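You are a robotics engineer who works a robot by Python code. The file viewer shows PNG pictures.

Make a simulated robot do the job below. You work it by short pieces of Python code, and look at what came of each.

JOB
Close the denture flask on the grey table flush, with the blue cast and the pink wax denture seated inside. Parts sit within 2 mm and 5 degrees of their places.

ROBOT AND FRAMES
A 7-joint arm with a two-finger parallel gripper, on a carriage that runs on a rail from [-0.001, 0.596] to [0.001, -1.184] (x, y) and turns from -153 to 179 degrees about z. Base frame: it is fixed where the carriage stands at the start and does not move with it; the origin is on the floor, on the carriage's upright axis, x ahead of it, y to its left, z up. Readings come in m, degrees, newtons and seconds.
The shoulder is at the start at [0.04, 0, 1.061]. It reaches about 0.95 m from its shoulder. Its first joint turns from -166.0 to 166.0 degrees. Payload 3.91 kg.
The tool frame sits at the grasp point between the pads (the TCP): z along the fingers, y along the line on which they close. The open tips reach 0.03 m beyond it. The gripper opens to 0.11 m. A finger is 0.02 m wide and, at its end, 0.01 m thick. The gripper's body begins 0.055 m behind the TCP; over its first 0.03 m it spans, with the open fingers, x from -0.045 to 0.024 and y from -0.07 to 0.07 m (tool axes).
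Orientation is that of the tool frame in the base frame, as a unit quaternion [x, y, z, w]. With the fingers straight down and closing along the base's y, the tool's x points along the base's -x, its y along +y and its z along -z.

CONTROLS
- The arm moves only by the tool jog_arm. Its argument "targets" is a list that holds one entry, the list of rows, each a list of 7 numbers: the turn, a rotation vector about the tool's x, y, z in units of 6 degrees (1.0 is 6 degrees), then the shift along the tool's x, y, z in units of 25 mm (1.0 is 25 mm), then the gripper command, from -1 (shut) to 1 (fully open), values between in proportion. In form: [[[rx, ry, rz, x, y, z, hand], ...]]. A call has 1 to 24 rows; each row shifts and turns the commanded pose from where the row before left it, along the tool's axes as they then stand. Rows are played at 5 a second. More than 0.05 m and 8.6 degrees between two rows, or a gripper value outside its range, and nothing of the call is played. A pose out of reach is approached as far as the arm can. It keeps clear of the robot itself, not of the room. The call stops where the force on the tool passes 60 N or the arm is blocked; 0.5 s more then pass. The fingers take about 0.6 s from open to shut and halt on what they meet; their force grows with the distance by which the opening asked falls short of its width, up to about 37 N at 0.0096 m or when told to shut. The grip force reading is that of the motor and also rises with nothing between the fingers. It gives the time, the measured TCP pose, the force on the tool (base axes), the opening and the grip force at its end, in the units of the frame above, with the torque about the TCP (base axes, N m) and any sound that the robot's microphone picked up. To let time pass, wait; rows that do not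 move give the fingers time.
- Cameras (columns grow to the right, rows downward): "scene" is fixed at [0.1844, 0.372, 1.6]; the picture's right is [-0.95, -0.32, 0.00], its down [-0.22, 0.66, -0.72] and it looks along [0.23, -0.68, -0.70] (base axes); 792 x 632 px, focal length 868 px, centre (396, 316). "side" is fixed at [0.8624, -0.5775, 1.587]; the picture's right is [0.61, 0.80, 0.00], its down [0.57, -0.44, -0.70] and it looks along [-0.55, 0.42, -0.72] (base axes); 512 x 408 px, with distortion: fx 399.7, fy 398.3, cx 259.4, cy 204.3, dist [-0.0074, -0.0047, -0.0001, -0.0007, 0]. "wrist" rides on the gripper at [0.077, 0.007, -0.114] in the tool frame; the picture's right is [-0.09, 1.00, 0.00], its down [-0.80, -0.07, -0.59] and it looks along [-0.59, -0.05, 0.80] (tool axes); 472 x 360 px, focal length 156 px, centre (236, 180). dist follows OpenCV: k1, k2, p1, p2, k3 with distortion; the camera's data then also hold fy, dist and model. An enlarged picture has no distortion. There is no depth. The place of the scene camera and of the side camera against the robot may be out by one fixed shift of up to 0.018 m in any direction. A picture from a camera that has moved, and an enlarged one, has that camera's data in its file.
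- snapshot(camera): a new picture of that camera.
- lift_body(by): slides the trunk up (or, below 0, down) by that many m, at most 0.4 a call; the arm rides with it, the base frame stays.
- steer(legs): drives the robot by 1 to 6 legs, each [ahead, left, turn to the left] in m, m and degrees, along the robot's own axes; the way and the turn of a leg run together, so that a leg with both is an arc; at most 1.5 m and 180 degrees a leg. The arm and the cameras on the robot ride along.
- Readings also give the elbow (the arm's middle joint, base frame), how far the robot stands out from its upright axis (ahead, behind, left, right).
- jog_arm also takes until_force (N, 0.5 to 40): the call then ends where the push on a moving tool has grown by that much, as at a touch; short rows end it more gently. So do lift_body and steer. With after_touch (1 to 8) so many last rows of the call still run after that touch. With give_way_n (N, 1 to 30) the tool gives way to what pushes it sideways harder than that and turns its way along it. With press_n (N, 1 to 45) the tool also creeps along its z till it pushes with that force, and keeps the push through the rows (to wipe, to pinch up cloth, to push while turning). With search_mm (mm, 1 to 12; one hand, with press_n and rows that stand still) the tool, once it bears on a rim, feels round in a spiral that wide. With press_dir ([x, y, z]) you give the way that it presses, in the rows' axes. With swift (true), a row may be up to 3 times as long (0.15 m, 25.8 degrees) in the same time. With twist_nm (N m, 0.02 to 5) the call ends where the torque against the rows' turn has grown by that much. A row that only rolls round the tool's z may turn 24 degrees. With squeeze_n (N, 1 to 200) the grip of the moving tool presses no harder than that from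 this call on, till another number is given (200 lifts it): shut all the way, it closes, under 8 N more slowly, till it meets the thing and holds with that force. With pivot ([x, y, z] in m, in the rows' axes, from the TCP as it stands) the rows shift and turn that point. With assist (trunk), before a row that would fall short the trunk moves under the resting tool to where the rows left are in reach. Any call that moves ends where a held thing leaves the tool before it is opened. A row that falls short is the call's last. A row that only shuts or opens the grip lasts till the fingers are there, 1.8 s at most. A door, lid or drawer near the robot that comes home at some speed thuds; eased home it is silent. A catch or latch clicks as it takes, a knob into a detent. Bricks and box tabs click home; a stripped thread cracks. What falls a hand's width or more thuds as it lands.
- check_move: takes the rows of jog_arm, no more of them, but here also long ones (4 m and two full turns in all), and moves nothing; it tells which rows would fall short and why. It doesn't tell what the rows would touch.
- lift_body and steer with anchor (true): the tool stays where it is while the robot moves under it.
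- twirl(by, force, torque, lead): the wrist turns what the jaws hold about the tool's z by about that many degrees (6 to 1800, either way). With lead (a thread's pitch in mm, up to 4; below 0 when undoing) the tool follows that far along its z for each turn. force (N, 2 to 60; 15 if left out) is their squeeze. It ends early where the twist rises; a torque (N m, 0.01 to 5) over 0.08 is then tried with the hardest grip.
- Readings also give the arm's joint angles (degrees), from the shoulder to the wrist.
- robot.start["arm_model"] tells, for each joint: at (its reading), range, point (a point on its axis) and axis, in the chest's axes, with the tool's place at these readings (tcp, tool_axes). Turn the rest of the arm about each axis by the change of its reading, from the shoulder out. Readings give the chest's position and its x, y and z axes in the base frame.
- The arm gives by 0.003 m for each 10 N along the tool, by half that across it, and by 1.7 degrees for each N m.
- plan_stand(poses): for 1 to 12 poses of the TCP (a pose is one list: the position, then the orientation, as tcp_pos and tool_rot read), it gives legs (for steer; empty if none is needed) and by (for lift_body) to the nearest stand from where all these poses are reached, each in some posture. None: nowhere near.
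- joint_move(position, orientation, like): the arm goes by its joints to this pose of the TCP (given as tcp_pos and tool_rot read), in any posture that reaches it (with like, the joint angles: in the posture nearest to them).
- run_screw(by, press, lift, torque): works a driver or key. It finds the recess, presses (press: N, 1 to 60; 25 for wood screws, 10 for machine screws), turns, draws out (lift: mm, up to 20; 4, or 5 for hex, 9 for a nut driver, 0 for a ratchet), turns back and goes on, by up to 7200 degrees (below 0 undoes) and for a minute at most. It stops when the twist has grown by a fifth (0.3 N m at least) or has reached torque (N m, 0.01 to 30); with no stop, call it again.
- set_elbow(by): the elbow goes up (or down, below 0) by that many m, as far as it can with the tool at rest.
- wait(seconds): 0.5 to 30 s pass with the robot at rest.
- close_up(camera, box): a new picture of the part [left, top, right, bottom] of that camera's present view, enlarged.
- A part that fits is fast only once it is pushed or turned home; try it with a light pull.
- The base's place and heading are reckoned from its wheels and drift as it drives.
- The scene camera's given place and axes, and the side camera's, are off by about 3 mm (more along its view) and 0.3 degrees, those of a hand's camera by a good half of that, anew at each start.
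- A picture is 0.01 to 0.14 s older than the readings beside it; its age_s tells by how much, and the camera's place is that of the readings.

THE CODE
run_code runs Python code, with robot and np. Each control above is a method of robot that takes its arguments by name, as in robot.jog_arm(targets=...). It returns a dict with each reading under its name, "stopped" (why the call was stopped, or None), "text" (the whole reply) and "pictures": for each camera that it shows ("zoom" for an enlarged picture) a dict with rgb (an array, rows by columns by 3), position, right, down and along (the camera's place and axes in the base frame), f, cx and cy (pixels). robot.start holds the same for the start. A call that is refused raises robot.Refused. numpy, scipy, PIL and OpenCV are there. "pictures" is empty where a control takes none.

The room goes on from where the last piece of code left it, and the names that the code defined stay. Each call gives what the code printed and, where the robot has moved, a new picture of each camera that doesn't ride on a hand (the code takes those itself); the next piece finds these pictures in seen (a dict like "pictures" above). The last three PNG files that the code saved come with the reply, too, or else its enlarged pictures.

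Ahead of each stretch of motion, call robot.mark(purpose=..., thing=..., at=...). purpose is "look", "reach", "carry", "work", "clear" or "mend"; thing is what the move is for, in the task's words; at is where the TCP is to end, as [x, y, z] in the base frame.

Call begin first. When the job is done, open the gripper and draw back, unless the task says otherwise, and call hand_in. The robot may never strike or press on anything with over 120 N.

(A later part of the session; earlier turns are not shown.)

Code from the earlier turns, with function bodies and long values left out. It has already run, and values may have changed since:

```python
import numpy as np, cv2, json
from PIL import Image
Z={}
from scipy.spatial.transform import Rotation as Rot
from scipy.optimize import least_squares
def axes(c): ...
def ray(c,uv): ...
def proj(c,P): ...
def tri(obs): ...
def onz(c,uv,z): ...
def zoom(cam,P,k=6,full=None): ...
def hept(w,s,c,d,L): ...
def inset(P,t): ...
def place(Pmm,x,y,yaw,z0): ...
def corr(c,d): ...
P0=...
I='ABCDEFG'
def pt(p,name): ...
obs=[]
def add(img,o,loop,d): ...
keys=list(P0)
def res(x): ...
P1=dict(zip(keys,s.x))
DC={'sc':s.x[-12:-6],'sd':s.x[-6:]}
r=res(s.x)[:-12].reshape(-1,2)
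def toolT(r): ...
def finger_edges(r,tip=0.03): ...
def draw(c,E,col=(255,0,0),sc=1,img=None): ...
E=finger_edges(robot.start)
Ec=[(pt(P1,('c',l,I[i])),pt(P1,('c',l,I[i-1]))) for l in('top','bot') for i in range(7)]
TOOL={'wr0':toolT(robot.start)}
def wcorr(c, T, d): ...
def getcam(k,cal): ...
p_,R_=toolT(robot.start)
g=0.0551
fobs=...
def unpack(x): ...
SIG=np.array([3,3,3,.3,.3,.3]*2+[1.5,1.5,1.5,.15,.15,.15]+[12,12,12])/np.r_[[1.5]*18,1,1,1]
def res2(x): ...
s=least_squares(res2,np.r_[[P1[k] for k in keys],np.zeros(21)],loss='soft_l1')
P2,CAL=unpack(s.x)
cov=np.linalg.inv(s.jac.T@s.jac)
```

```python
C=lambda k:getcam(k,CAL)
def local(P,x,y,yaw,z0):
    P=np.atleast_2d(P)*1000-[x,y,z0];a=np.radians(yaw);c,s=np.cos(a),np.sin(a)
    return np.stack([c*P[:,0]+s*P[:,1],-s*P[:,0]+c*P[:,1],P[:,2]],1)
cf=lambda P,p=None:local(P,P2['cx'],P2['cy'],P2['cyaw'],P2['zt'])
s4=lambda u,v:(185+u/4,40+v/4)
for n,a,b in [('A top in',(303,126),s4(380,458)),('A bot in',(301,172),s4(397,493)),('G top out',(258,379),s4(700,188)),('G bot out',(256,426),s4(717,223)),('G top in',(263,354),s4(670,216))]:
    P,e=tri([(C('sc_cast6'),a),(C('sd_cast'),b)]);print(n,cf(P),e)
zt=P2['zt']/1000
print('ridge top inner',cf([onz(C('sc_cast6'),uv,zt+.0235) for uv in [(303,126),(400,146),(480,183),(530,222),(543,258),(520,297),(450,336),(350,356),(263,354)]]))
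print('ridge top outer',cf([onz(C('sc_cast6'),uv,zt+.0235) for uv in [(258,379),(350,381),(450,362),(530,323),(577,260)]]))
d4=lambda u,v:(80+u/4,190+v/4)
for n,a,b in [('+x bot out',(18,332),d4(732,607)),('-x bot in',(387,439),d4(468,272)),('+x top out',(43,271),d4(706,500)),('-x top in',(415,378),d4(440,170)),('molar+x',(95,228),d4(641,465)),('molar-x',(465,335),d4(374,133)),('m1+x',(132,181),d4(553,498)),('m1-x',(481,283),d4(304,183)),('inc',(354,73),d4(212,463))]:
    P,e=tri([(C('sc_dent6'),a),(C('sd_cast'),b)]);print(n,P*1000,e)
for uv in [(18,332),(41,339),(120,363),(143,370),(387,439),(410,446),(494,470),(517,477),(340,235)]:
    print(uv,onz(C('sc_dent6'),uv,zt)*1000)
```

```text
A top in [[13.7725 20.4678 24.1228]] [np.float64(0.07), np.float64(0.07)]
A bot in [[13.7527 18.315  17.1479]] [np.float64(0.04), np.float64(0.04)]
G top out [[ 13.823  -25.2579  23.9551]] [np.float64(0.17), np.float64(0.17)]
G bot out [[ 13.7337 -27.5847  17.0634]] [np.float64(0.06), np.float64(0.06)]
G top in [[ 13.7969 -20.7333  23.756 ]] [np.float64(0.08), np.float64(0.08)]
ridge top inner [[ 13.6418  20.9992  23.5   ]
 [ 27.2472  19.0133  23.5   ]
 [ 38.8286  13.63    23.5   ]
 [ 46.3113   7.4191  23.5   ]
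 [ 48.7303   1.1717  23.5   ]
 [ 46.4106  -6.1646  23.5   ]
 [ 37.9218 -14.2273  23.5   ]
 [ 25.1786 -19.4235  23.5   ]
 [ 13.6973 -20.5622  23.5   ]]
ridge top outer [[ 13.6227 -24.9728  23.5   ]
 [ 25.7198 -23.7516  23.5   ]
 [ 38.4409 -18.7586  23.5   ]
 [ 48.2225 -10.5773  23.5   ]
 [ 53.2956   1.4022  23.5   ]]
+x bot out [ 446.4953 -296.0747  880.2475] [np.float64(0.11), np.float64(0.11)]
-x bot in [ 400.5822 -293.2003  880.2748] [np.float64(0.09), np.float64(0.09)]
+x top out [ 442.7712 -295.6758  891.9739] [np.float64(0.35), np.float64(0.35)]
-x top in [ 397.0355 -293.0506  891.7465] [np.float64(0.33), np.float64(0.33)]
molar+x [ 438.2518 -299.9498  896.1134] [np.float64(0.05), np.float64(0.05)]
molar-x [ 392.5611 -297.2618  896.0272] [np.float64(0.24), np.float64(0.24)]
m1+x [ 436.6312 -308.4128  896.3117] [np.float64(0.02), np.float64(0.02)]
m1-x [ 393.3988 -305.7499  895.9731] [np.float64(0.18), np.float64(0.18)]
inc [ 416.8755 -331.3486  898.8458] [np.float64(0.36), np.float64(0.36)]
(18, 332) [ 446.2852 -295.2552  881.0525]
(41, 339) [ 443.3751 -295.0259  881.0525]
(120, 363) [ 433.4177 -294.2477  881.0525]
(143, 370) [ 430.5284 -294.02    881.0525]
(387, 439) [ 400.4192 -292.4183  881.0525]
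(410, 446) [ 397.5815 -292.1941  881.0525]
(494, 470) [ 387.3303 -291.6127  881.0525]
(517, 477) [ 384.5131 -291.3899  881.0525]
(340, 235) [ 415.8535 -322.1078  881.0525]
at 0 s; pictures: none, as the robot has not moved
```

```python
def Rdown(yaw):
    a=np.radians(yaw);x=np.array([np.cos(a),np.sin(a),0]);z=np.array([0,0,-1.]);return np.stack([x,np.cross(z,x),z],1)
def yaw_of(R): return np.degrees(np.arctan2(R[1,0],R[0,0]))%360
hand=lambda w: float(np.clip(2*w/0.11-1,-1,1))
class S: pass
S.p,S.R=toolT(robot.start);S.h=1.0;S.last=robot.start;LOG=[]
def rows_for(poses,p,R):
    rows=[]
    for q,Q,h in poses:
        rows.append([*map(float,np.degrees(Rot.from_matrix(R.T@Q).as_rotvec())/6),*map(float,R.T@(q-p)/0.025),float(h)]);p,R=q,Q
    return rows
def smooth_path(pts,rad):
    pts=[np.array(p,float) for p in pts];out=[pts[0]]
    for a,b,c in zip(pts,pts[1:],pts[2:]):
        l1,l2=np.linalg.norm(b-a),np.linalg.norm(c-b)
        r1=min(rad,l1*(0.8 if a is pts[0] else .5));r2=min(rad,l2*(0.8 if c is pts[-1] else .5))
        s_,e_=b+(a-b)*r1/l1,b+(c-b)*r2/l2
        for t in np.linspace(0,1,20): out.append((1-t)**2*s_+2*t*(1-t)*b+t*t*e_)
    out.append(pts[-1]);out=np.array(out)
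    return out,np.r_[0,np.cumsum(np.linalg.norm(np.diff(out,axis=0),axis=1))]
def plan(way,R1=None,h1=None,n=None,step=0.028,rad=0.04,rot=(0,1),hw=(0,1)):
    R1=S.R if R1 is None else R1;h1=S.h if h1 is None else h1
    P,L=smooth_path([S.p]+list(way),rad);rv=Rot.from_matrix(S.R.T@R1).as_rotvec()
    if n is None: n=int(np.clip(np.ceil(max(L[-1]/step,np.degrees(np.linalg.norm(rv))/7.5/(rot[1]-rot[0]))*1.35),2,24))
    v=np.minimum(1,np.minimum(np.arange(n)+.5,n-np.arange(n)-.5)/(n*.25));f=np.cumsum(v)/v.sum()
    poses=[]
    for s_ in f:
        q=np.array([np.interp(s_*L[-1],L,P[:,i]) for i in range(3)])
        a=np.clip((s_-rot[0])/(rot[1]-rot[0]),0,1);b=np.clip((s_-hw[0])/(hw[1]-hw[0]),0,1)
        poses.append((q,S.R@Rot.from_rotvec(rv*a).as_matrix(),S.h+(h1-S.h)*b))
    return poses
def show(r):
    p,R=toolT(r)
    print('t',r['t'],'stop',r['stopped'],'tcp',p*1000,'cmd',S.p*1000,'yaw %.2f'%yaw_of(R),'tilt',np.degrees(R[:2,2]).round(2),'F',r['ft_force'],'T',r['torque'],'w',r['grip_width'],'gf',r['grip_force'])
    extra={k:v for k,v in r.items() if k not in robot.start}
    if extra: print(extra)
def run(poses,**kw):
    r=robot.jog_arm(targets=[rows_for(poses,S.p,S.R)],**kw)
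    S.p,S.R,S.h=poses[-1]
    LOG.append((S.p.copy(),S.R.copy(),{k:v for k,v in r.items() if k!='pictures'}))
    S.last=r;show(r)
    if r['stopped'] or 'press_n' in kw or 'give_way_n' in kw: S.p,S.R=toolT(r)
    return r
ZT=880.25
g_cast=place([25,0,0],P2['cx'],P2['cy'],P2['cyaw'],0)[0];g_cast[2]=0.922
tests=[(g_cast,191),(np.array([.43,-.07,.934]),192),(np.array([.415,-.30,.912]),266.4),(np.array([.43,-.07,.945]),192),(np.array([.586,-.135,.935]),270),(np.array([.43,-.07,.955]),192),(np.array([.66,-.273,.922]),172),(np.array([.43,-.07,.975]),192)]
print(robot.check_move(targets=[rows_for([(p,Rdown(y),0) for p,y in tests],S.p,S.R)])['text'])
hov=g_cast+[0,0,0.035]
pl=plan([hov+[0,0,0.05],hov],Rdown(P2['cyaw']),hand(0.086),rad=0.08,rot=(0,.85),hw=(0.1,.8))
print(len(pl));print(np.array(rows_for(pl,S.p,S.R)))
print(robot.check_move(targets=[rows_for(pl,S.p,S.R)])['text'])
```

```text
every row is in reach
15
[[ 0.      0.     -0.0254 -0.1038  0.0664  0.0715  1.    ]
 [ 0.      0.     -0.0763 -0.3119  0.1984  0.2144  1.    ]
 [ 0.      0.     -0.1271 -0.5224  0.3266  0.3574  0.9959]
 [ 0.      0.     -0.178  -0.7374  0.4474  0.5003  0.9443]
 [ 0.      0.     -0.1907 -0.7989  0.4646  0.5361  0.889 ]
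 [ 0.      0.     -0.1907 -0.808   0.4485  0.5361  0.8336]
 [ 0.      0.     -0.1907 -0.8168  0.4323  0.5361  0.7783]
 [ 0.      0.     -0.1907 -0.8253  0.4159  0.5361  0.723 ]
 [ 0.      0.     -0.1907 -0.8305  0.3979  0.5416  0.6677]
 [ 0.      0.     -0.1907 -0.8004  0.3641  0.6059  0.6123]
 [ 0.      0.     -0.1907 -0.724   0.312   0.719   0.5636]
 [ 0.      0.     -0.0845 -0.5182  0.2111  0.8209  0.5636]
 [ 0.      0.      0.     -0.1757  0.0698  0.6832  0.5636]
 [ 0.      0.      0.     -0.0073  0.0029  0.4272  0.5636]
 [ 0.      0.      0.      0.      0.      0.1425  0.5636]]
every row is in reach
at 0 s; pictures: scene, side
```

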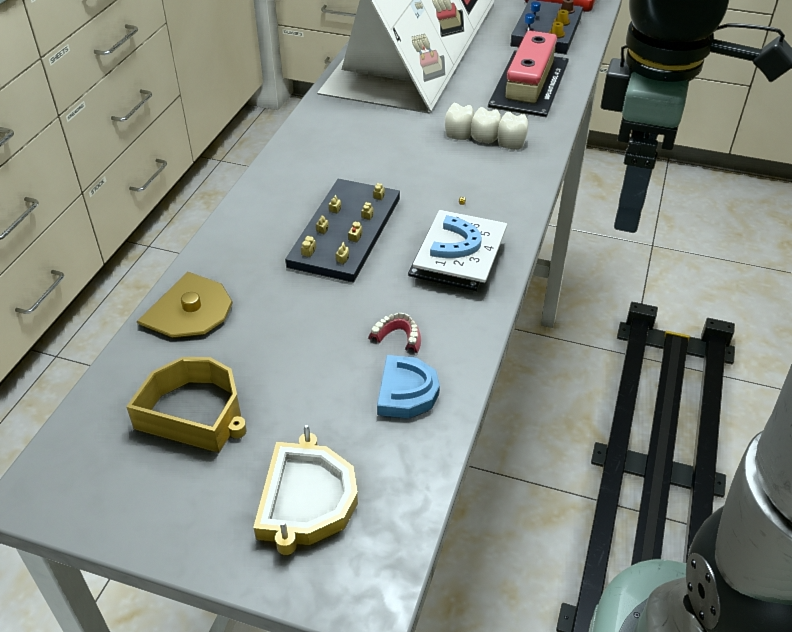

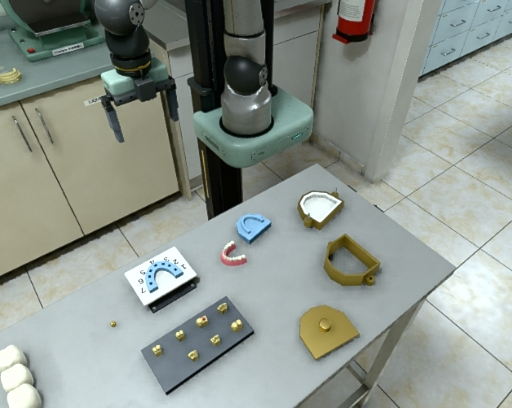

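```python
robot.mark(purpose='reach',thing='blue cast',at=g_cast.tolist())
r=run(pl)
print(r['text'])
def wsnap(name):
    s_=robot.snapshot(camera='wrist');Z[name]=s_['pictures']['wrist'];TOOL[name]=toolT(S.last);return Z[name]
def wzoom(name,P,k,full):
    Z[name]=zoom('wrist',P,k,full);TOOL[name]=toolT(S.last);return Z[name]
w=wsnap('wr1');print({k:v for k,v in w.items() if k!='rgb'})
p,R=toolT(r);print('cam in tool',R.T@(w['position']-p),axes(w)@R)
wzoom('wr1c',[0.375,-0.234,0.895],3.2,w)
Z['sc_h1']=zoom('scene',[0.381,-0.233,0.915],5);Z['sd_h1']=zoom('side',[0.381,-0.233,0.915],6)
Image.fromarray(w['rgb']).resize((944,720),Image.BICUBIC).save('a.png')
Image.fromarray(draw(C('wr1c'),[(pt(P2,('c',l,I[i])),pt(P2,('c',l,I[i-1]))) for l in('top','bot') for i in range(7)]+finger_edges(r),sc=2)).save('b.png')
a=draw(C('sc_h1'),finger_edges(r));b=draw(C('sd_h1'),finger_edges(r),sc=632/410)
Image.fromarray(np.hstack([a,b[:632]])).save('c.png')
```

```text
t 3.5 stop None tcp [ 380.1 -231.3  956.8] cmd [ 380.8885 -232.6335  957.    ] yaw 190.55 tilt [-0.23 -0.02] F [0.0, -0.2, 0.1] T [-0.04, -0.04, 0.04] w 0.0857 gf 0.2
{"joints allow a turn about the tool's z of": [270.0, -180.0]}
t: 3.5
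tcp_pos: [0.3801, -0.2313, 0.9568]
tool_rot: [-0.092, 0.996, 0.0, -0.002]
ft_force: [0.0, -0.2, 0.1]
torque: [-0.04, -0.04, 0.04]
grip_width: 0.0857
grip_force: 0.2
joint angles: [42.7, 17.7, 9.6, 122.2, -4.5, 40.6, -40.7]
elbow: [0.1585, -0.0977, 1.4083]
joints allow a turn about the tool's z of: [270.0, -180.0]
trunk travel left (down, up): [-0.506, 0.084]
robot x, y, heading: [0.0012, -0.0013, 0.1]
stands out: [0.44, 0.209, 0.806, 1.394]
chest position: [-0.0007, 0.0004, 1.0612]
chest axes: [[1.0, 0.0, 0.0], [0.0, 1.0, 0.0], [0.0, 0.0, 1.0]]
{'position': array([ 0.3036, -0.2393,  1.0701]), 'right': array([-0.0965,  0.9953,  0.0037]), 'down': array([0.8018, 0.0756, 0.5928]), 'along': array([ 0.5897,  0.0601, -0.8054]), 'f': 156.5, 'cx': 236.0, 'cy': 180.0, 'age_s': 0.04}
cam in tool [ 0.0771  0.0062 -0.113 ] [[-0.0874  0.9962 -0.0036]
 [-0.7997 -0.0724 -0.596 ]
 [-0.594  -0.0492  0.803 ]]
at 4 s; pictures: scene, side, a.png, b.png, c.png
```

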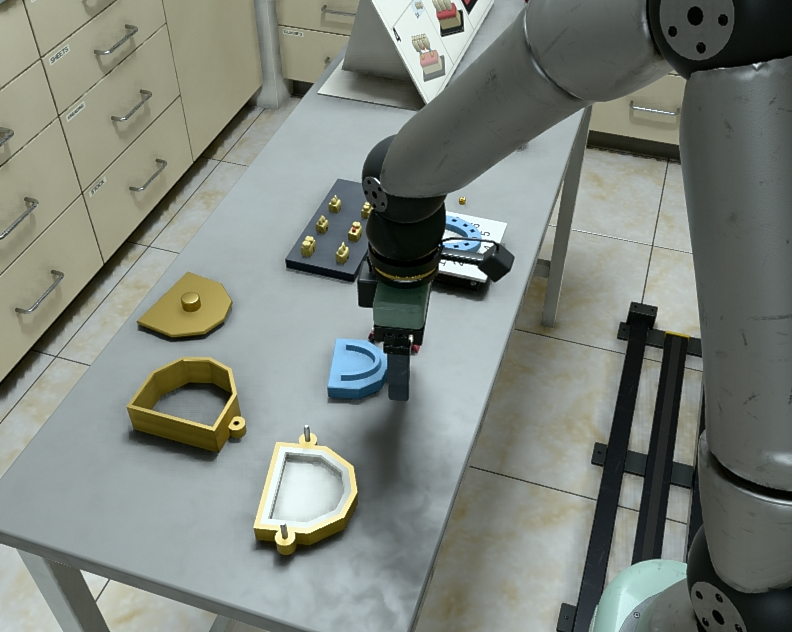

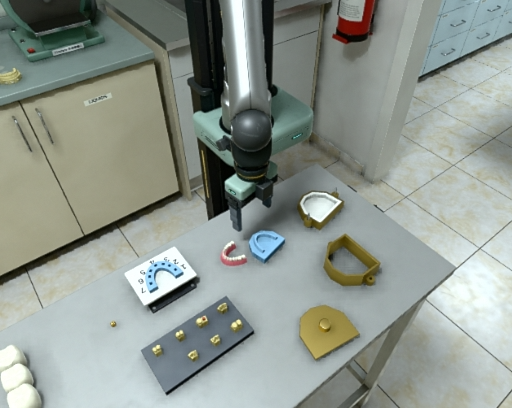

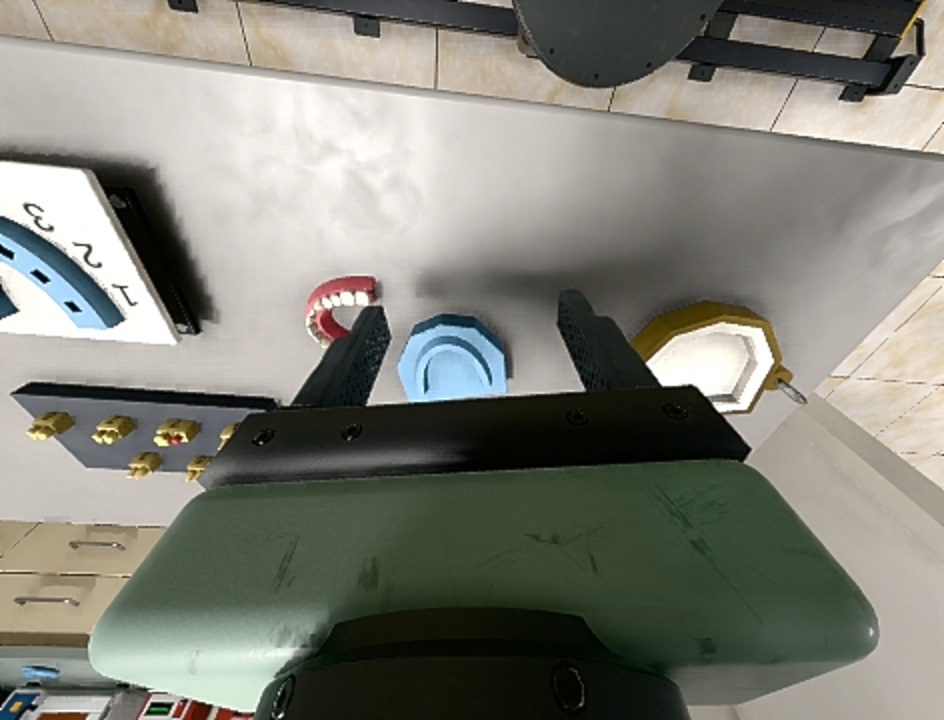

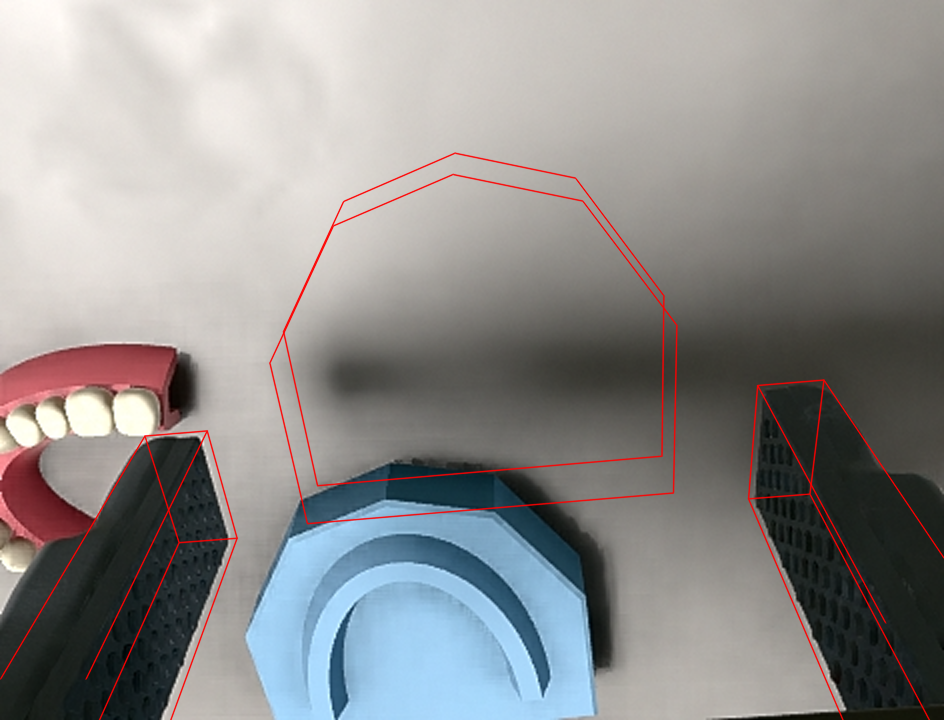

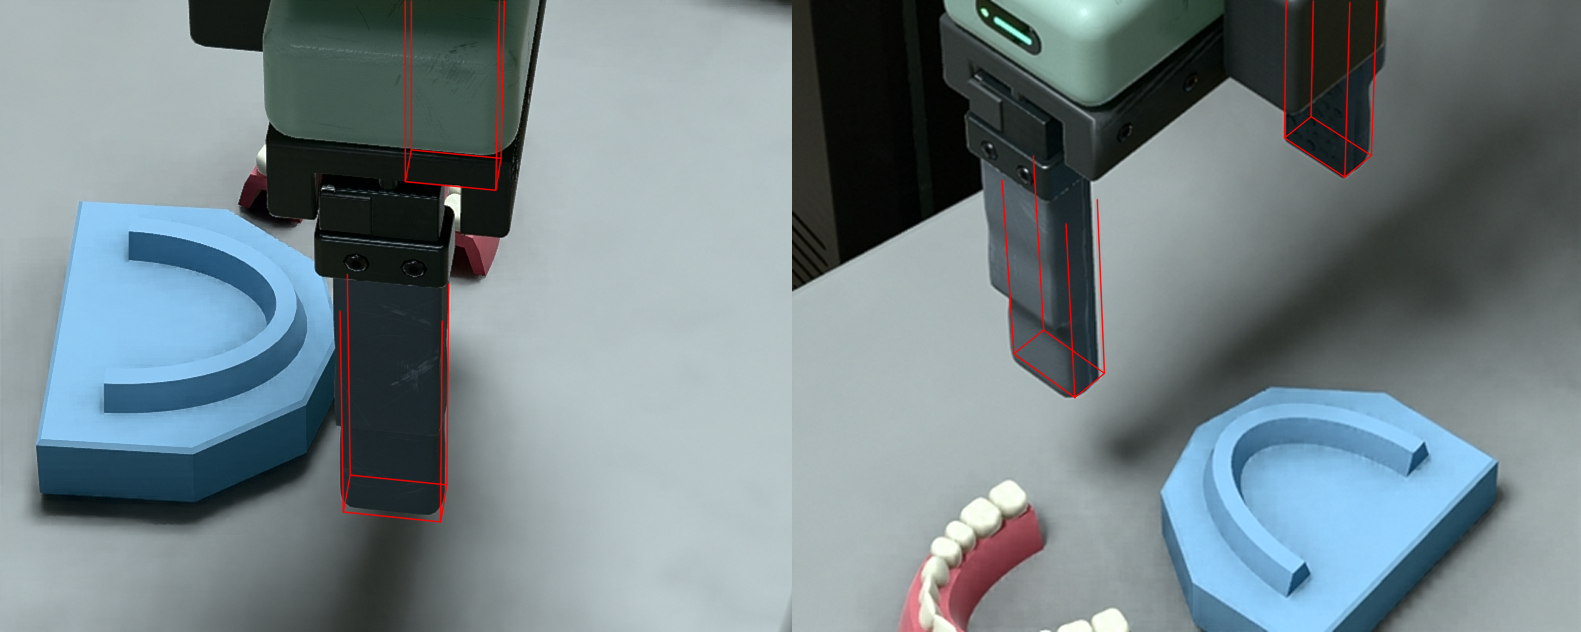

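```python
def diffimg(a,b):
    d=np.abs(cv2.GaussianBlur(a,(5,5),0).astype(int)-cv2.GaussianBlur(b,(5,5),0).astype(int)).max(2);return np.clip(d*4,0,255).astype(np.uint8)
Image.fromarray(diffimg(seen['scene']['rgb'],robot.start['pictures']['scene']['rgb'])).save('a.png')
Z['sc_c2']=zoom('scene',[0.43,-0.225,0.89],6);Z['sd_c2']=zoom('side',[0.428,-0.225,0.89],8)
Image.fromarray(Z['sc_c2']['rgb']).save('b.png');Image.fromarray(cv2.resize(Z['sd_c2']['rgb'],None,fx=2,fy=2,interpolation=cv2.INTER_CUBIC)).save('c.png')
AM=robot.start['arm_model']
def fk(q):
    R=np.eye(3);t=np.zeros(3)
    for a0,a,pnt,ax in zip(AM['at'],q,AM['point'],AM['axis']):
        ax=np.array(ax)/np.linalg.norm(ax);Ri=Rot.from_rotvec(ax*np.radians(a-a0)).as_matrix();ti=np.array(pnt)-Ri@np.array(pnt)
        t=R@ti+t;R=R@Ri
    return R@np.array(AM['tcp'])+t+[0,0,1.0612],R@np.array(AM['tool_axes']).T
p,R=fk(r['joint angles']);print(p,yaw_of(R),np.degrees(R[:2,2]),R.T@(w['position']-p),axes(w)@R)
print(r['tool_rot'],r['joint angles'])
w0=robot.start['pictures']['wrist'];print(axes(w0)@toolT(robot.start)[1])
```

```text
[ 0.38   -0.2316  0.9572] 190.58618920972623 [-0.1568  0.0808] [ 0.0768  0.0067 -0.1127] [[-0.088   0.9961 -0.002 ]
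 [-0.8006 -0.0719 -0.5949]
 [-0.5927 -0.0507  0.8038]]
[-0.092, 0.996, 0.0, -0.002] [42.7, 17.7, 9.6, 122.2, -4.5, 40.6, -40.7]
[[-0.0866  0.9962  0.001 ]
 [-0.8013 -0.069  -0.5942]
 [-0.5919 -0.0523  0.8043]]
at 4 s; pictures: a.png, b.png, c.png
```

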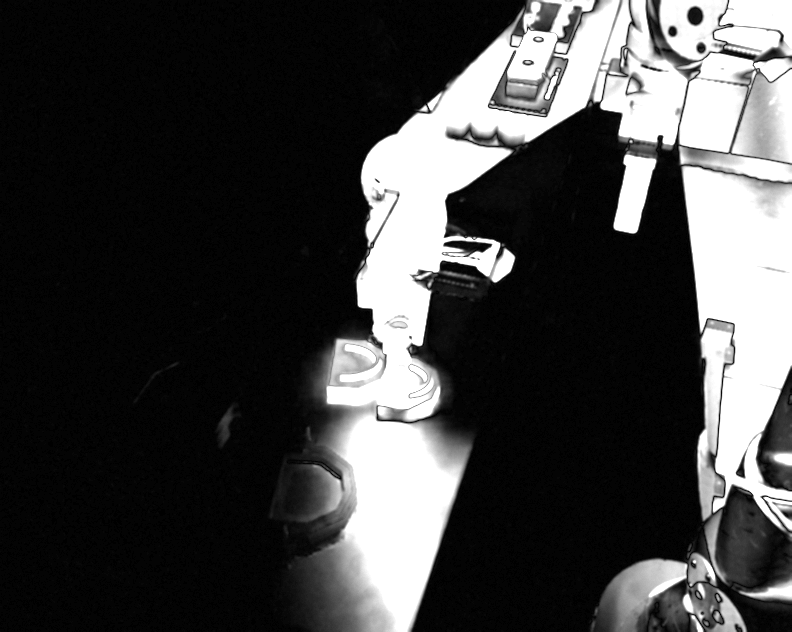

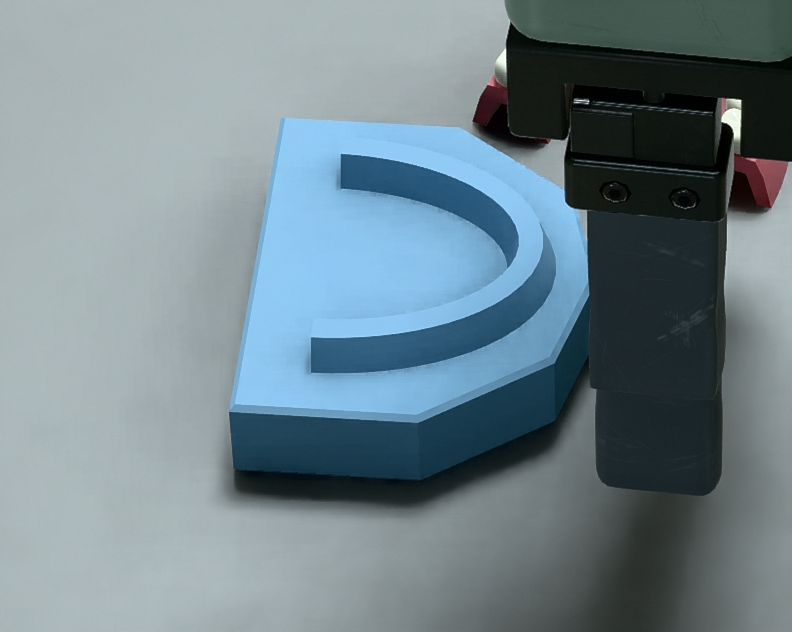

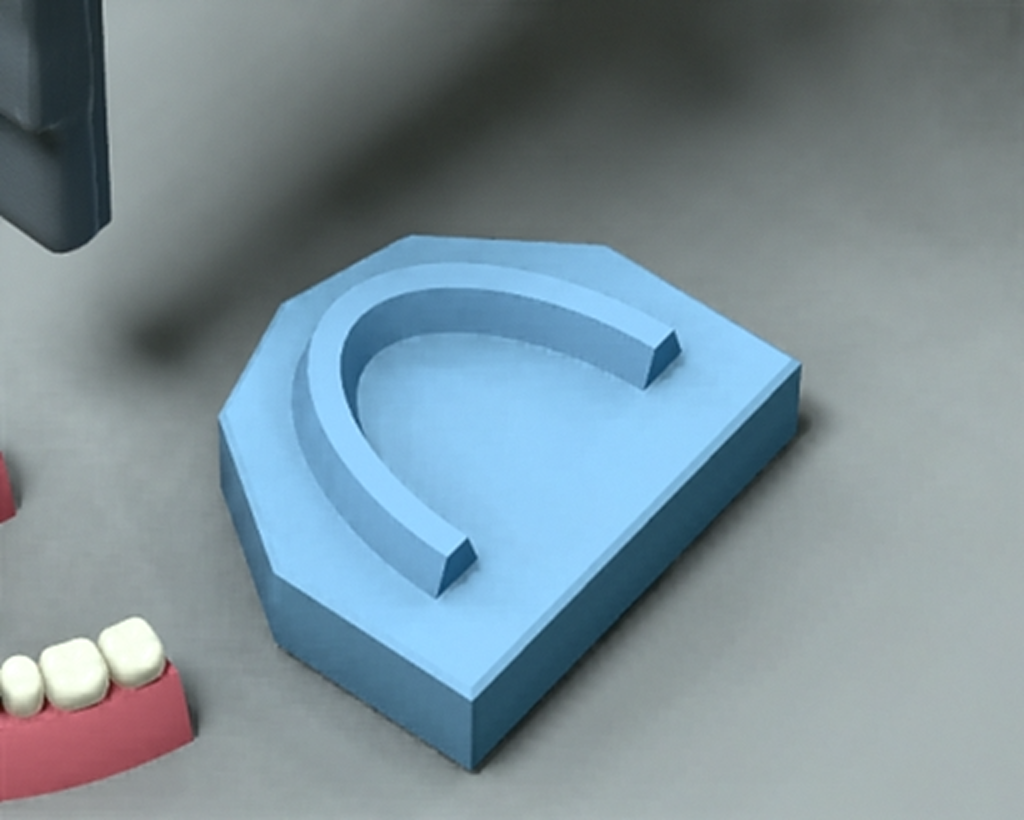

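```python
from scipy.ndimage import map_coordinates, gaussian_filter
SH=dict(w=50.,s=51.2,c=81.3,d=29.1,L=89.7,bh=21.55,rh=35.9,wall=5.08,cw=36.87,cs=34.3,cc=57.05,cd=20.93,cL=63.2,ch=16.45,cch=0.9,cb=0.8,pu=13.05,pcl=1.9,pch=1.76,pchz=1.8,pd=9.4,
 pinu=31.2,pinv=56.0,pinh=22.1,pinr=2.9,lugr=8.9,lugh=15.,holer=3.2,lh=10.05,lch=.92,lt=4.,ku=40.,kr=10.,kh=14.,u0=13.75,ea=37.3,eb=23.,rt=2.3,rb=4.6,rdh=7.,rch=1.2,rwall=5.,dw=8.,dw2=4.6,dh=11.5,bb=0.8,rbb=0.3)
def loop(P,z): return np.c_[P,np.full(len(P),z)]
def lsegs(L,closed=True): 
    s=np.stack([L,np.roll(L,-1,0)],1);return s if closed else s[:-1]
def loft(A,B,closed=True):
    A2,B2=np.roll(A,-1,0),np.roll(B,-1,0);n=len(A) if closed else len(A)-1
    return np.concatenate([np.stack([A,A2,B],1)[:n],np.stack([A2,B2,B],1)[:n]])
def cap(A): return np.stack([A,np.roll(A,-1,0),np.tile(A.mean(0),(len(A),1))],1)
def circ(u,v,r,z,n=28): t=np.linspace(0,2*np.pi,n,endpoint=False);return np.c_[u+r*np.cos(t),v+r*np.sin(t),np.full(n,z)]
TH=np.linspace(-np.pi/2,np.pi/2,41)
def arch(p,off,z,u0):
    n=np.c_[p['eb']*np.cos(TH),p['ea']*np.sin(TH)];n/=np.linalg.norm(n,axis=1)[:,None]
    return loop(np.c_[u0+p['ea']*np.cos(TH),p['eb']*np.sin(TH)]+off*n,z)
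def sil(u,v,r,z0,z1,eye):
    d=np.array([eye[0]-u,eye[1]-v]);D=np.linalg.norm(d);d/=D;n=np.array([-d[1],d[0]]);k=min(r/D,.99)
    return np.array([[[*(np.array([u,v])+r*(k*d+s*np.sqrt(1-k*k)*n)),z] for z in(z0,z1)] for s in(1,-1)])
def model(o,p,eye,tris=False):
    H=hept(p['w'],p['s'],p['c'],p['d'],p['L']);Cc=hept(p['cw'],p['cs'],p['cc'],p['cd'],p['cL']);Sg=[];T=[]
    if o=='c':
        zt_=p['ch']+p['cch'];a,b,c=loop(Cc,p['cb']),loop(Cc,p['ch']),loop(inset(Cc,p['cch']),zt_)
        r=[arch(p,p['rb'],zt_,p['u0']),arch(p,p['rt'],zt_+p['rdh'],p['u0']),arch(p,-p['rt'],zt_+p['rdh'],p['u0']),arch(p,-p['rb'],zt_,p['u0'])]
        if tris: T=[loft(a,b),loft(b,c),cap(c)]+[loft(r[i],r[i+1],False) for i in range(3)]+[cap(np.array([x[j] for x in r])) for j in(0,-1)]
        Sg=[lsegs(a),lsegs(b),lsegs(c),np.stack([a,b],1)]+[lsegs(x,False) for x in r]+[lsegs(np.array([x[j] for x in r])) for j in(0,-1)]
    if o=='b':
        bh=p['bh'];a,b,c=loop(H,p['bb']),loop(H,bh),loop(inset(H,p['wall']),bh);p0=loop(inset(Cc,-p['pcl'])+[p['pu'],0],bh);q=inset(Cc,p['pch']-p['pcl'])+[p['pu'],0];p1,p2=loop(q,bh-p['pchz']),loop(q,bh-p['pd'])
        Sg=[lsegs(b),lsegs(c),lsegs(p0),lsegs(p1),np.stack([a,b],1)]
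        if tris: T=[loft(a,b),loft(b,p0),loft(p0,p1),loft(p1,p2),cap(p2)]
        for s in(1,-1):
            u,v=p['pinu'],s*p['pinv'];l=lsegs(circ(u,v,p['lugr'],bh));Sg+=[l[np.abs(l[:,:,1]).min(1)>p['w']],sil(u,v,p['pinr'],bh+1,bh+p['pinh']-6,eye)]
            if tris: T+=[loft(circ(u,v,p['lugr'],bh-14),circ(u,v,p['lugr'],bh)),cap(circ(u,v,p['lugr']-.8,bh+.5)),loft(circ(u,v,p['pinr']-.3,bh),circ(u,v,p['pinr']-.3,bh+p['pinh']))]
    if o=='r':
        rh=p['rh'];a,b,c,d,e=loop(H,p['rbb']),loop(H,rh),loop(inset(H,p['rwall']-p['rch']),rh),loop(inset(H,p['rwall']),rh-p['rch']),loop(inset(H,p['rwall']),p['rbb'])
        Sg=[lsegs(x) for x in(a,b,c,d,e)]+[np.stack([a,b],1),np.stack([d,e],1)]
        if tris: T=[loft(a,b),loft(b,c),loft(c,d),loft(d,e)]
        for s in(1,-1):
            u,v=p['pinu'],s*p['pinv'];l=lsegs(circ(u,v,p['lugr'],p['lugh']));Sg+=[l[np.abs(l[:,:,1]).min(1)>p['w']],lsegs(circ(u,v,p['holer'],p['lugh'],16)),sil(u,v,p['lugr'],2,p['lugh'],eye)]
            if tris: T+=[loft(circ(u,v,p['lugr']-.2,0),circ(u,v,p['lugr']-.2,p['lugh'])),cap(circ(u,v,p['lugr'],p['lugh']))]
    if o=='l':
        lh=p['lh'];a,b,c=loop(H,lh-p['lt']),loop(H,lh-p['lch']),loop(inset(H,p['lch']),lh)
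        Sg=[lsegs(a),lsegs(b),lsegs(c),sil(p['ku'],0,p['kr'],lh+1,lh+p['kh']-2,eye)]
        if tris: k0,k1=circ(p['ku'],0,p['kr']-.3,lh),circ(p['ku'],0,p['kr']-.3,lh+p['kh']);T=[loft(a,b),loft(b,c),cap(c),loft(k0,k1),cap(k1)]
    if o=='d':
        r=[arch(p,p['dw'],0,0),arch(p,p['dw2'],p['dh'],0),arch(p,-p['dw2'],p['dh'],0),arch(p,-p['dw'],0,0)]
        Sg=[lsegs(r[0],False),lsegs(r[3],False)]+[np.array([[r[0][j],r[1][j]],[r[3][j],r[2][j]]]) for j in(0,-1)]
        if tris:
            t1,t2=arch(p,4.6,17.5,0),arch(p,-4.6,17.5,0)
            T=[loft(r[i],r[i+1],False) for i in range(3)]+[loft(r[1],t1,False),loft(t1,t2,False),loft(t2,r[2],False)]
    return (np.concatenate(Sg),np.concatenate(T)) if tris else np.concatenate(Sg)
def poseR(q): return Rot.from_rotvec(np.radians([q[4],q[5],0])).as_matrix()@Rot.from_euler('z',q[3],degrees=True).as_matrix()
def toW(q,P): return (P@poseR(q).T+np.array(q[:3]))/1000
def toL(q,P): return (np.array(P)*1000-np.array(q[:3]))@poseR(q)
def hidden(P,eye,T,eps=0.0005):
    D=eye-P;D/=np.linalg.norm(D,axis=1)[:,None];out=np.zeros(len(P),bool)
    for t in T:
        e1,e2=t[1]-t[0],t[2]-t[0];h=np.cross(D,e2);a=h@e1;a=np.where(np.abs(a)<1e-14,1e-14,a);s=P-t[0];u=(s*h).sum(1)/a;q=np.cross(s,e1);v=(D*q).sum(1)/a;d=(q@e2)/a
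        out|=(u>=0)&(v>=0)&(u+v<=1)&(d>eps)
    return out
def boxT(x,y,z):
    q=np.array([[x[0],y[0]],[x[1],y[0]],[x[1],y[1]],[x[0],y[1]]]);a,b=loop(q,z[0]),loop(q,z[1]);return np.concatenate([loft(a,b),cap(a),cap(b)])
def gripT(r):
    p,R=toolT(r);g=r['grip_width']/2;T=[boxT((-.025,.0245),(-.062,.062),(-.12,-.053)),boxT((-.047,-.02),(-.02,.02),(-.12,-.06)),boxT((-.045,.045),(-.045,.045),(-.3,-.125))]
    for s in(1,-1): T+=[boxT((-.0115,.0115),(s*(g-.0005),s*(g+.0115)),(-.06,.031)),boxT((-.0125,.0125),(s*(g-.0005),s*(g+.016)),(-.06,.012)),boxT((-.015,.015),(s*(g-.0005),s*(g+.019)),(-.07,-.033))]
    return np.concatenate(T)@R.T+p
STATE={}  # picture -> readings at that time
def measure(k,cam,o,q,p,rad=4,occ=(),thr=3.0,sp=7):
    eye=np.array(cam['position']);Sg,T=model(o,p,toL(q,eye),True);W=toW(q,Sg);TT=[toW(q,T)]
    if k in STATE: TT.append(gripT(STATE[k]))
    for o2,q2 in occ: TT.append(toW(q2,model(o2,p,toL(q2,eye),True)[1]))
    a,b=proj(cam,W[:,0]),proj(cam,W[:,1]);ln=np.linalg.norm(b-a,axis=1);idx=[];ts=[]
    for i,l in enumerate(ln):
        if l<1.5: continue
        n=int(min(max(1,l/sp),60));t=(np.arange(n)+.5)/n
        if n>4: t=t[1:-1]
        idx+=[i]*len(t);ts+=list(t)
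    idx=np.array(idx);ts=np.array(ts);P=W[idx,0]*(1-ts[:,None])+W[idx,1]*ts[:,None];uv=proj(cam,P);Hh,Ww=cam['rgb'].shape[:2]
    ok=(uv[:,0]>8)&(uv[:,0]<Ww-8)&(uv[:,1]>8)&(uv[:,1]<Hh-8);idx,ts,P,uv=idx[ok],ts[ok],P[ok],uv[ok]
    ok=~hidden(P,eye,np.concatenate(TT));idx,ts,uv=idx[ok],ts[ok],uv[ok]
    tg=((b-a)/np.maximum(ln,1e-9)[:,None])[idx];nr=np.c_[-tg[:,1],tg[:,0]]
    im=gaussian_filter(np.sqrt(cam['rgb'].astype(float)*255),(.8,.8,0));off=np.arange(-rad-1,rad+1.01,.25)
    G=uv[:,None,None,:]+off[None,:,None,None]*nr[:,None,None,:]+np.array([-2,-1,0,1,2])[None,None,:,None]*tg[:,None,None,:]
    pr=np.stack([map_coordinates(im[:,:,c],[G[...,1]-.5,G[...,0]-.5],order=1,mode='nearest').mean(2) for c in range(3)],2)
    pr=pr**2/255
    g=np.linalg.norm(pr[:,4:]-pr[:,:-4],axis=2);g=gaussian_filter(g,(0,1.5));of=off[2:-2]
    pk=np.zeros_like(g,bool);pk[:,1:-1]=(g[:,1:-1]>g[:,:-2])&(g[:,1:-1]>=g[:,2:])&(g[:,1:-1]>thr)
    sc=np.where(pk,np.sqrt(g)*np.exp(-.5*(of/(rad*.6))**2),0);j=sc.argmax(1);ok=sc.max(1)>0;j=np.clip(j,1,len(of)-2);ar=np.arange(len(j))
    y0,y1,y2=g[ar,j-1],g[ar,j],g[ar,j+1];d=of[j]+.25*.5*(y0-y2)/np.minimum(y0-2*y1+y2,-1e-9)
    return dict(k=k,o=o,idx=idx[ok],t=ts[ok],uv=(uv+d[:,None]*nr)[ok],n=nr[ok],all=uv)
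def eres(m,cam,q,p):
    Sg=model(m['o'],p,toL(q,cam['position']))[m['idx']];t=m['t'][:,None]
    return ((proj(cam,toW(q,Sg[:,0]*(1-t)+Sg[:,1]*t))-m['uv'])*m['n']).sum(1)
def overlay(cam,ms,sc=1):
    im=cv2.resize(cam['rgb'],None,fx=sc,fy=sc,interpolation=cv2.INTER_CUBIC).copy()
    for m in ms:
        for u in m['all']: cv2.circle(im,tuple(int(v) for v in np.round((u*sc-.5)*16)),18,(255,0,0),-1,cv2.LINE_AA,4)
    return im
def fitpose(o,q,ks,free=(0,1,3),rads=(8,5,3,2),occ=(),cams=None,verbose=True):
    q=np.array(q,float);cams=cams or {k:C(k) for k in ks};free=list(free)
    for rad in rads:
        ms=[measure(k,cams[k],o,q,SH,rad,occ) for k in ks]
        def f(x):
            qq=q.copy();qq[free]=x;return np.concatenate([eres(m,cams[m['k']],qq,SH) for m in ms])
        s=least_squares(f,q[free],loss='cauchy',f_scale=rad/4);q[free]=s.x
    if verbose: print(o,ks,q.round(2),[(len(m['t']),round(float(np.median(np.abs(eres(m,cams[m['k']],q,SH)))),2)) for m in ms])
    return q,ms
for k in Z: STATE[k]=robot.start
for k in('wr1','wr1c','sc_h1','sd_h1','sc_c2','sd_c2'): STATE[k]=r
Q={o:np.array([P2[o+'x'],P2[o+'y'],ZT,P2[o+'yaw'],0,0]) for o in 'bcrl'};Q['d']=np.array([415.6,-294.15,ZT,266.4,0,0])
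A_=tri([(C('sc_c2'),(279,119)),(C('sd_c2'),(236,350))])[0];G_=tri([(C('sc_c2'),(229,412)),(C('sd_c2'),(401,182))])[0]
print(A_,G_);d=G_-A_;Q['c2']=np.array([*((A_+G_)[:2]*500),ZT,np.degrees(np.arctan2(d[1],d[0]))+90,0,0]);print(Q['c2'])
Q['c2'],ms=fitpose('c',Q['c2'],['sc_c2','sd_c2'])
_,mw=fitpose('c',Q['c2'],['wr1c'])
Image.fromarray(overlay(C('sc_c2'),ms[:1])).save('a.png');Image.fromarray(overlay(C('wr1c'),mw,2)).save('b.png')
wzoom('wr1b',[0.42,-0.07,0.9],4.5,w);STATE['wr1b']=r
wzoom('wr1d',[0.41,-0.31,0.89],6,w);STATE['wr1d']=r
wzoom('wr1c2',[0.425,-0.235,0.89],6,w);STATE['wr1c2']=r
_,mw=fitpose('b',Q['b'],['wr1b']);Image.fromarray(overlay(C('wr1b'),mw,2)).save('c.png')
```

```text
[ 0.4749 -0.2699  0.8976] [ 0.457  -0.1984  0.8974]
[ 465.9175 -234.1194  880.25    194.0407    0.        0.    ]
c ['sc_c2', 'sd_c2'] [ 466.61 -234.63  880.25  193.98    0.      0.  ] [(464, 0.37), (164, 0.89)]
c ['wr1c'] [ 466.76 -233.41  880.25  193.97    0.      0.  ] [(208, 0.25)]
b ['wr1b'] [466.8  -58.48 880.25 192.03   0.     0.  ] [(202, 0.45)]
at 4 s; pictures: a.png, b.png, c.png
```

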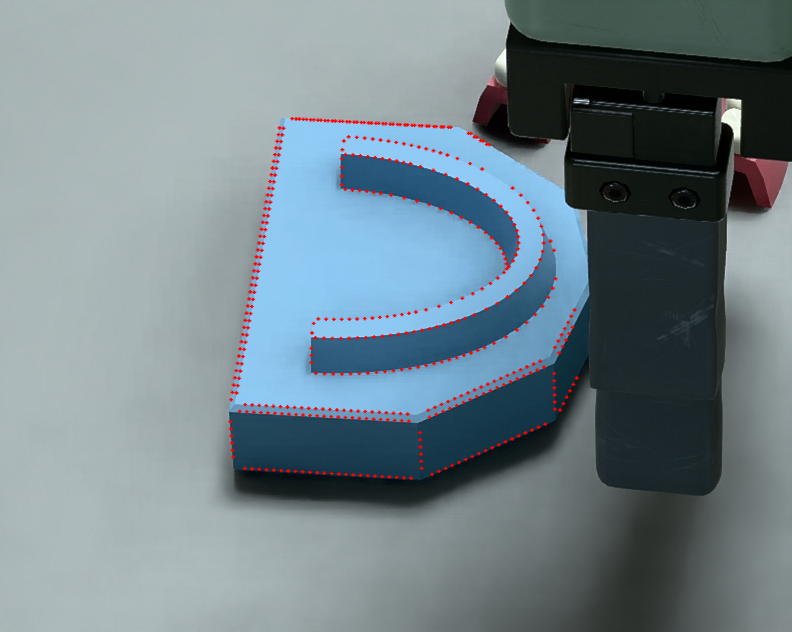

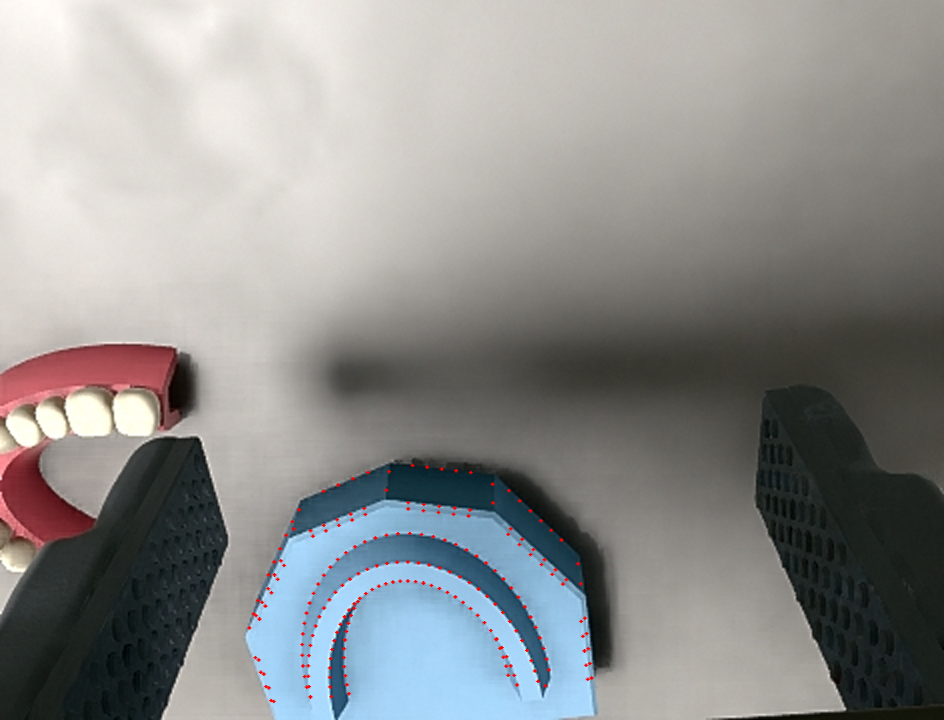

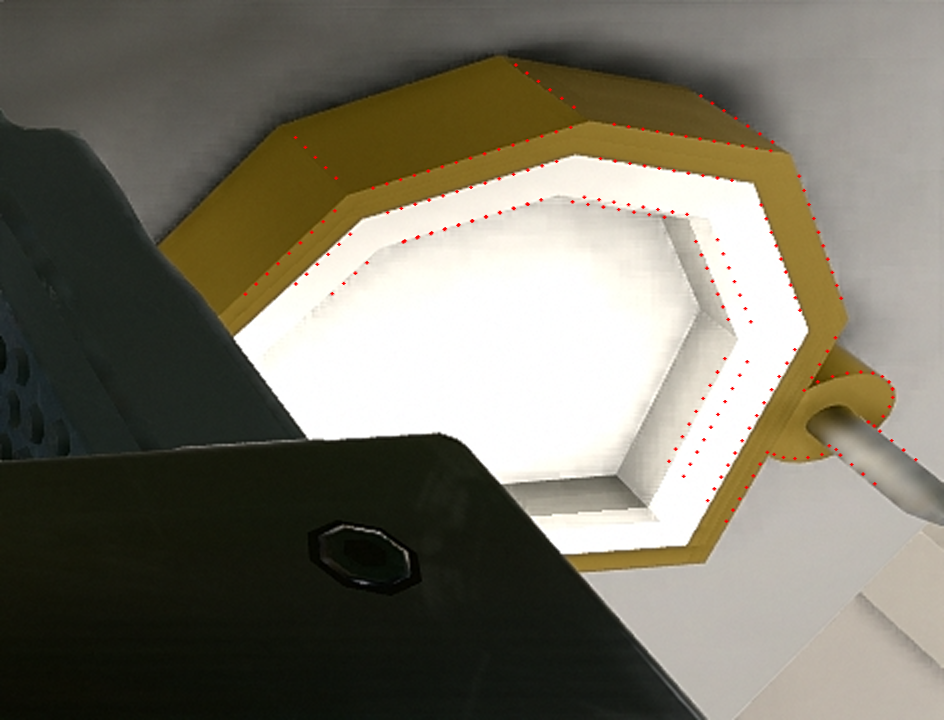

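```python
import time
VIEWS=[('b','b',['sc_base','sc_base6','sd_base','wr1b']),('c','c',['sc_cast','sc_cast6','sd_cast','wr0']),('c','c2',['sc_c2','sd_c2','wr1c2']),('r','r',['sc_ring','sd_ring']),('l','l',['sc_lid','sd_lid']),('d','d',['sc_cast','sc_dent6','sd_cast','wr0','wr1d'])]
# first guesses of knob, lug
print('knob',toL(Q['l'],tri([(C('sc_lid'),(421,270)),(C('sd_lid'),(232,152))])[0]))
for zz in (14,15,16,17): print(zz,toL(Q['r'],onz(C('sc_ring'),(609,405.5),(ZT+zz)/1000)),toL(Q['r'],onz(C('sd_ring'),(366.5,315.5),(ZT+zz)/1000)))
for zz in (4,5,6,7): print(zz,toL(Q['l'],onz(C('sc_lid'),(315,508),(ZT+zz)/1000)),toL(Q['l'],onz(C('sc_lid'),(508,489),(ZT+zz)/1000)))
print('knob r',np.linalg.norm(onz(C('sc_lid'),(365,283),.9)-onz(C('sc_lid'),(479,268),.9))*500)
print('hole r',np.linalg.norm(onz(C('sc_ring'),(595.5,406),.896)-onz(C('sc_ring'),(623,405),.896))*500)
print('pin r',np.linalg.norm(onz(C('sc_base6'),(280,525),.91)-onz(C('sc_base6'),(311,522),.91))*500)
```

```text
knob [43.3997  0.1354 24.0406]
14 [ 31.0565 -55.9198  14.    ] [31.3086 56.1766 14.    ]
15 [ 30.3632 -56.396   15.    ] [31.9723 56.5009 15.    ]
16 [ 29.6699 -56.8722  16.    ] [32.6361 56.8253 16.    ]
17 [ 28.9766 -57.3484  17.    ] [33.2999 57.1496 17.    ]
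4 [ 49.6968 -48.6238   4.    ] [ 80.2364 -27.6132   4.    ]
5 [ 50.4604 -49.343    5.    ] [ 80.9574 -28.3616   5.    ]
6 [ 51.224  -50.0622   6.    ] [ 81.6785 -29.1101   6.    ]
7 [ 51.9876 -50.7814   7.    ] [ 82.3995 -29.8586   7.    ]
knob r 11.1964217433729
hole r 3.2544264304421686
pin r 2.823546701977902
at 4 s; pictures: none, as the robot has not moved
```

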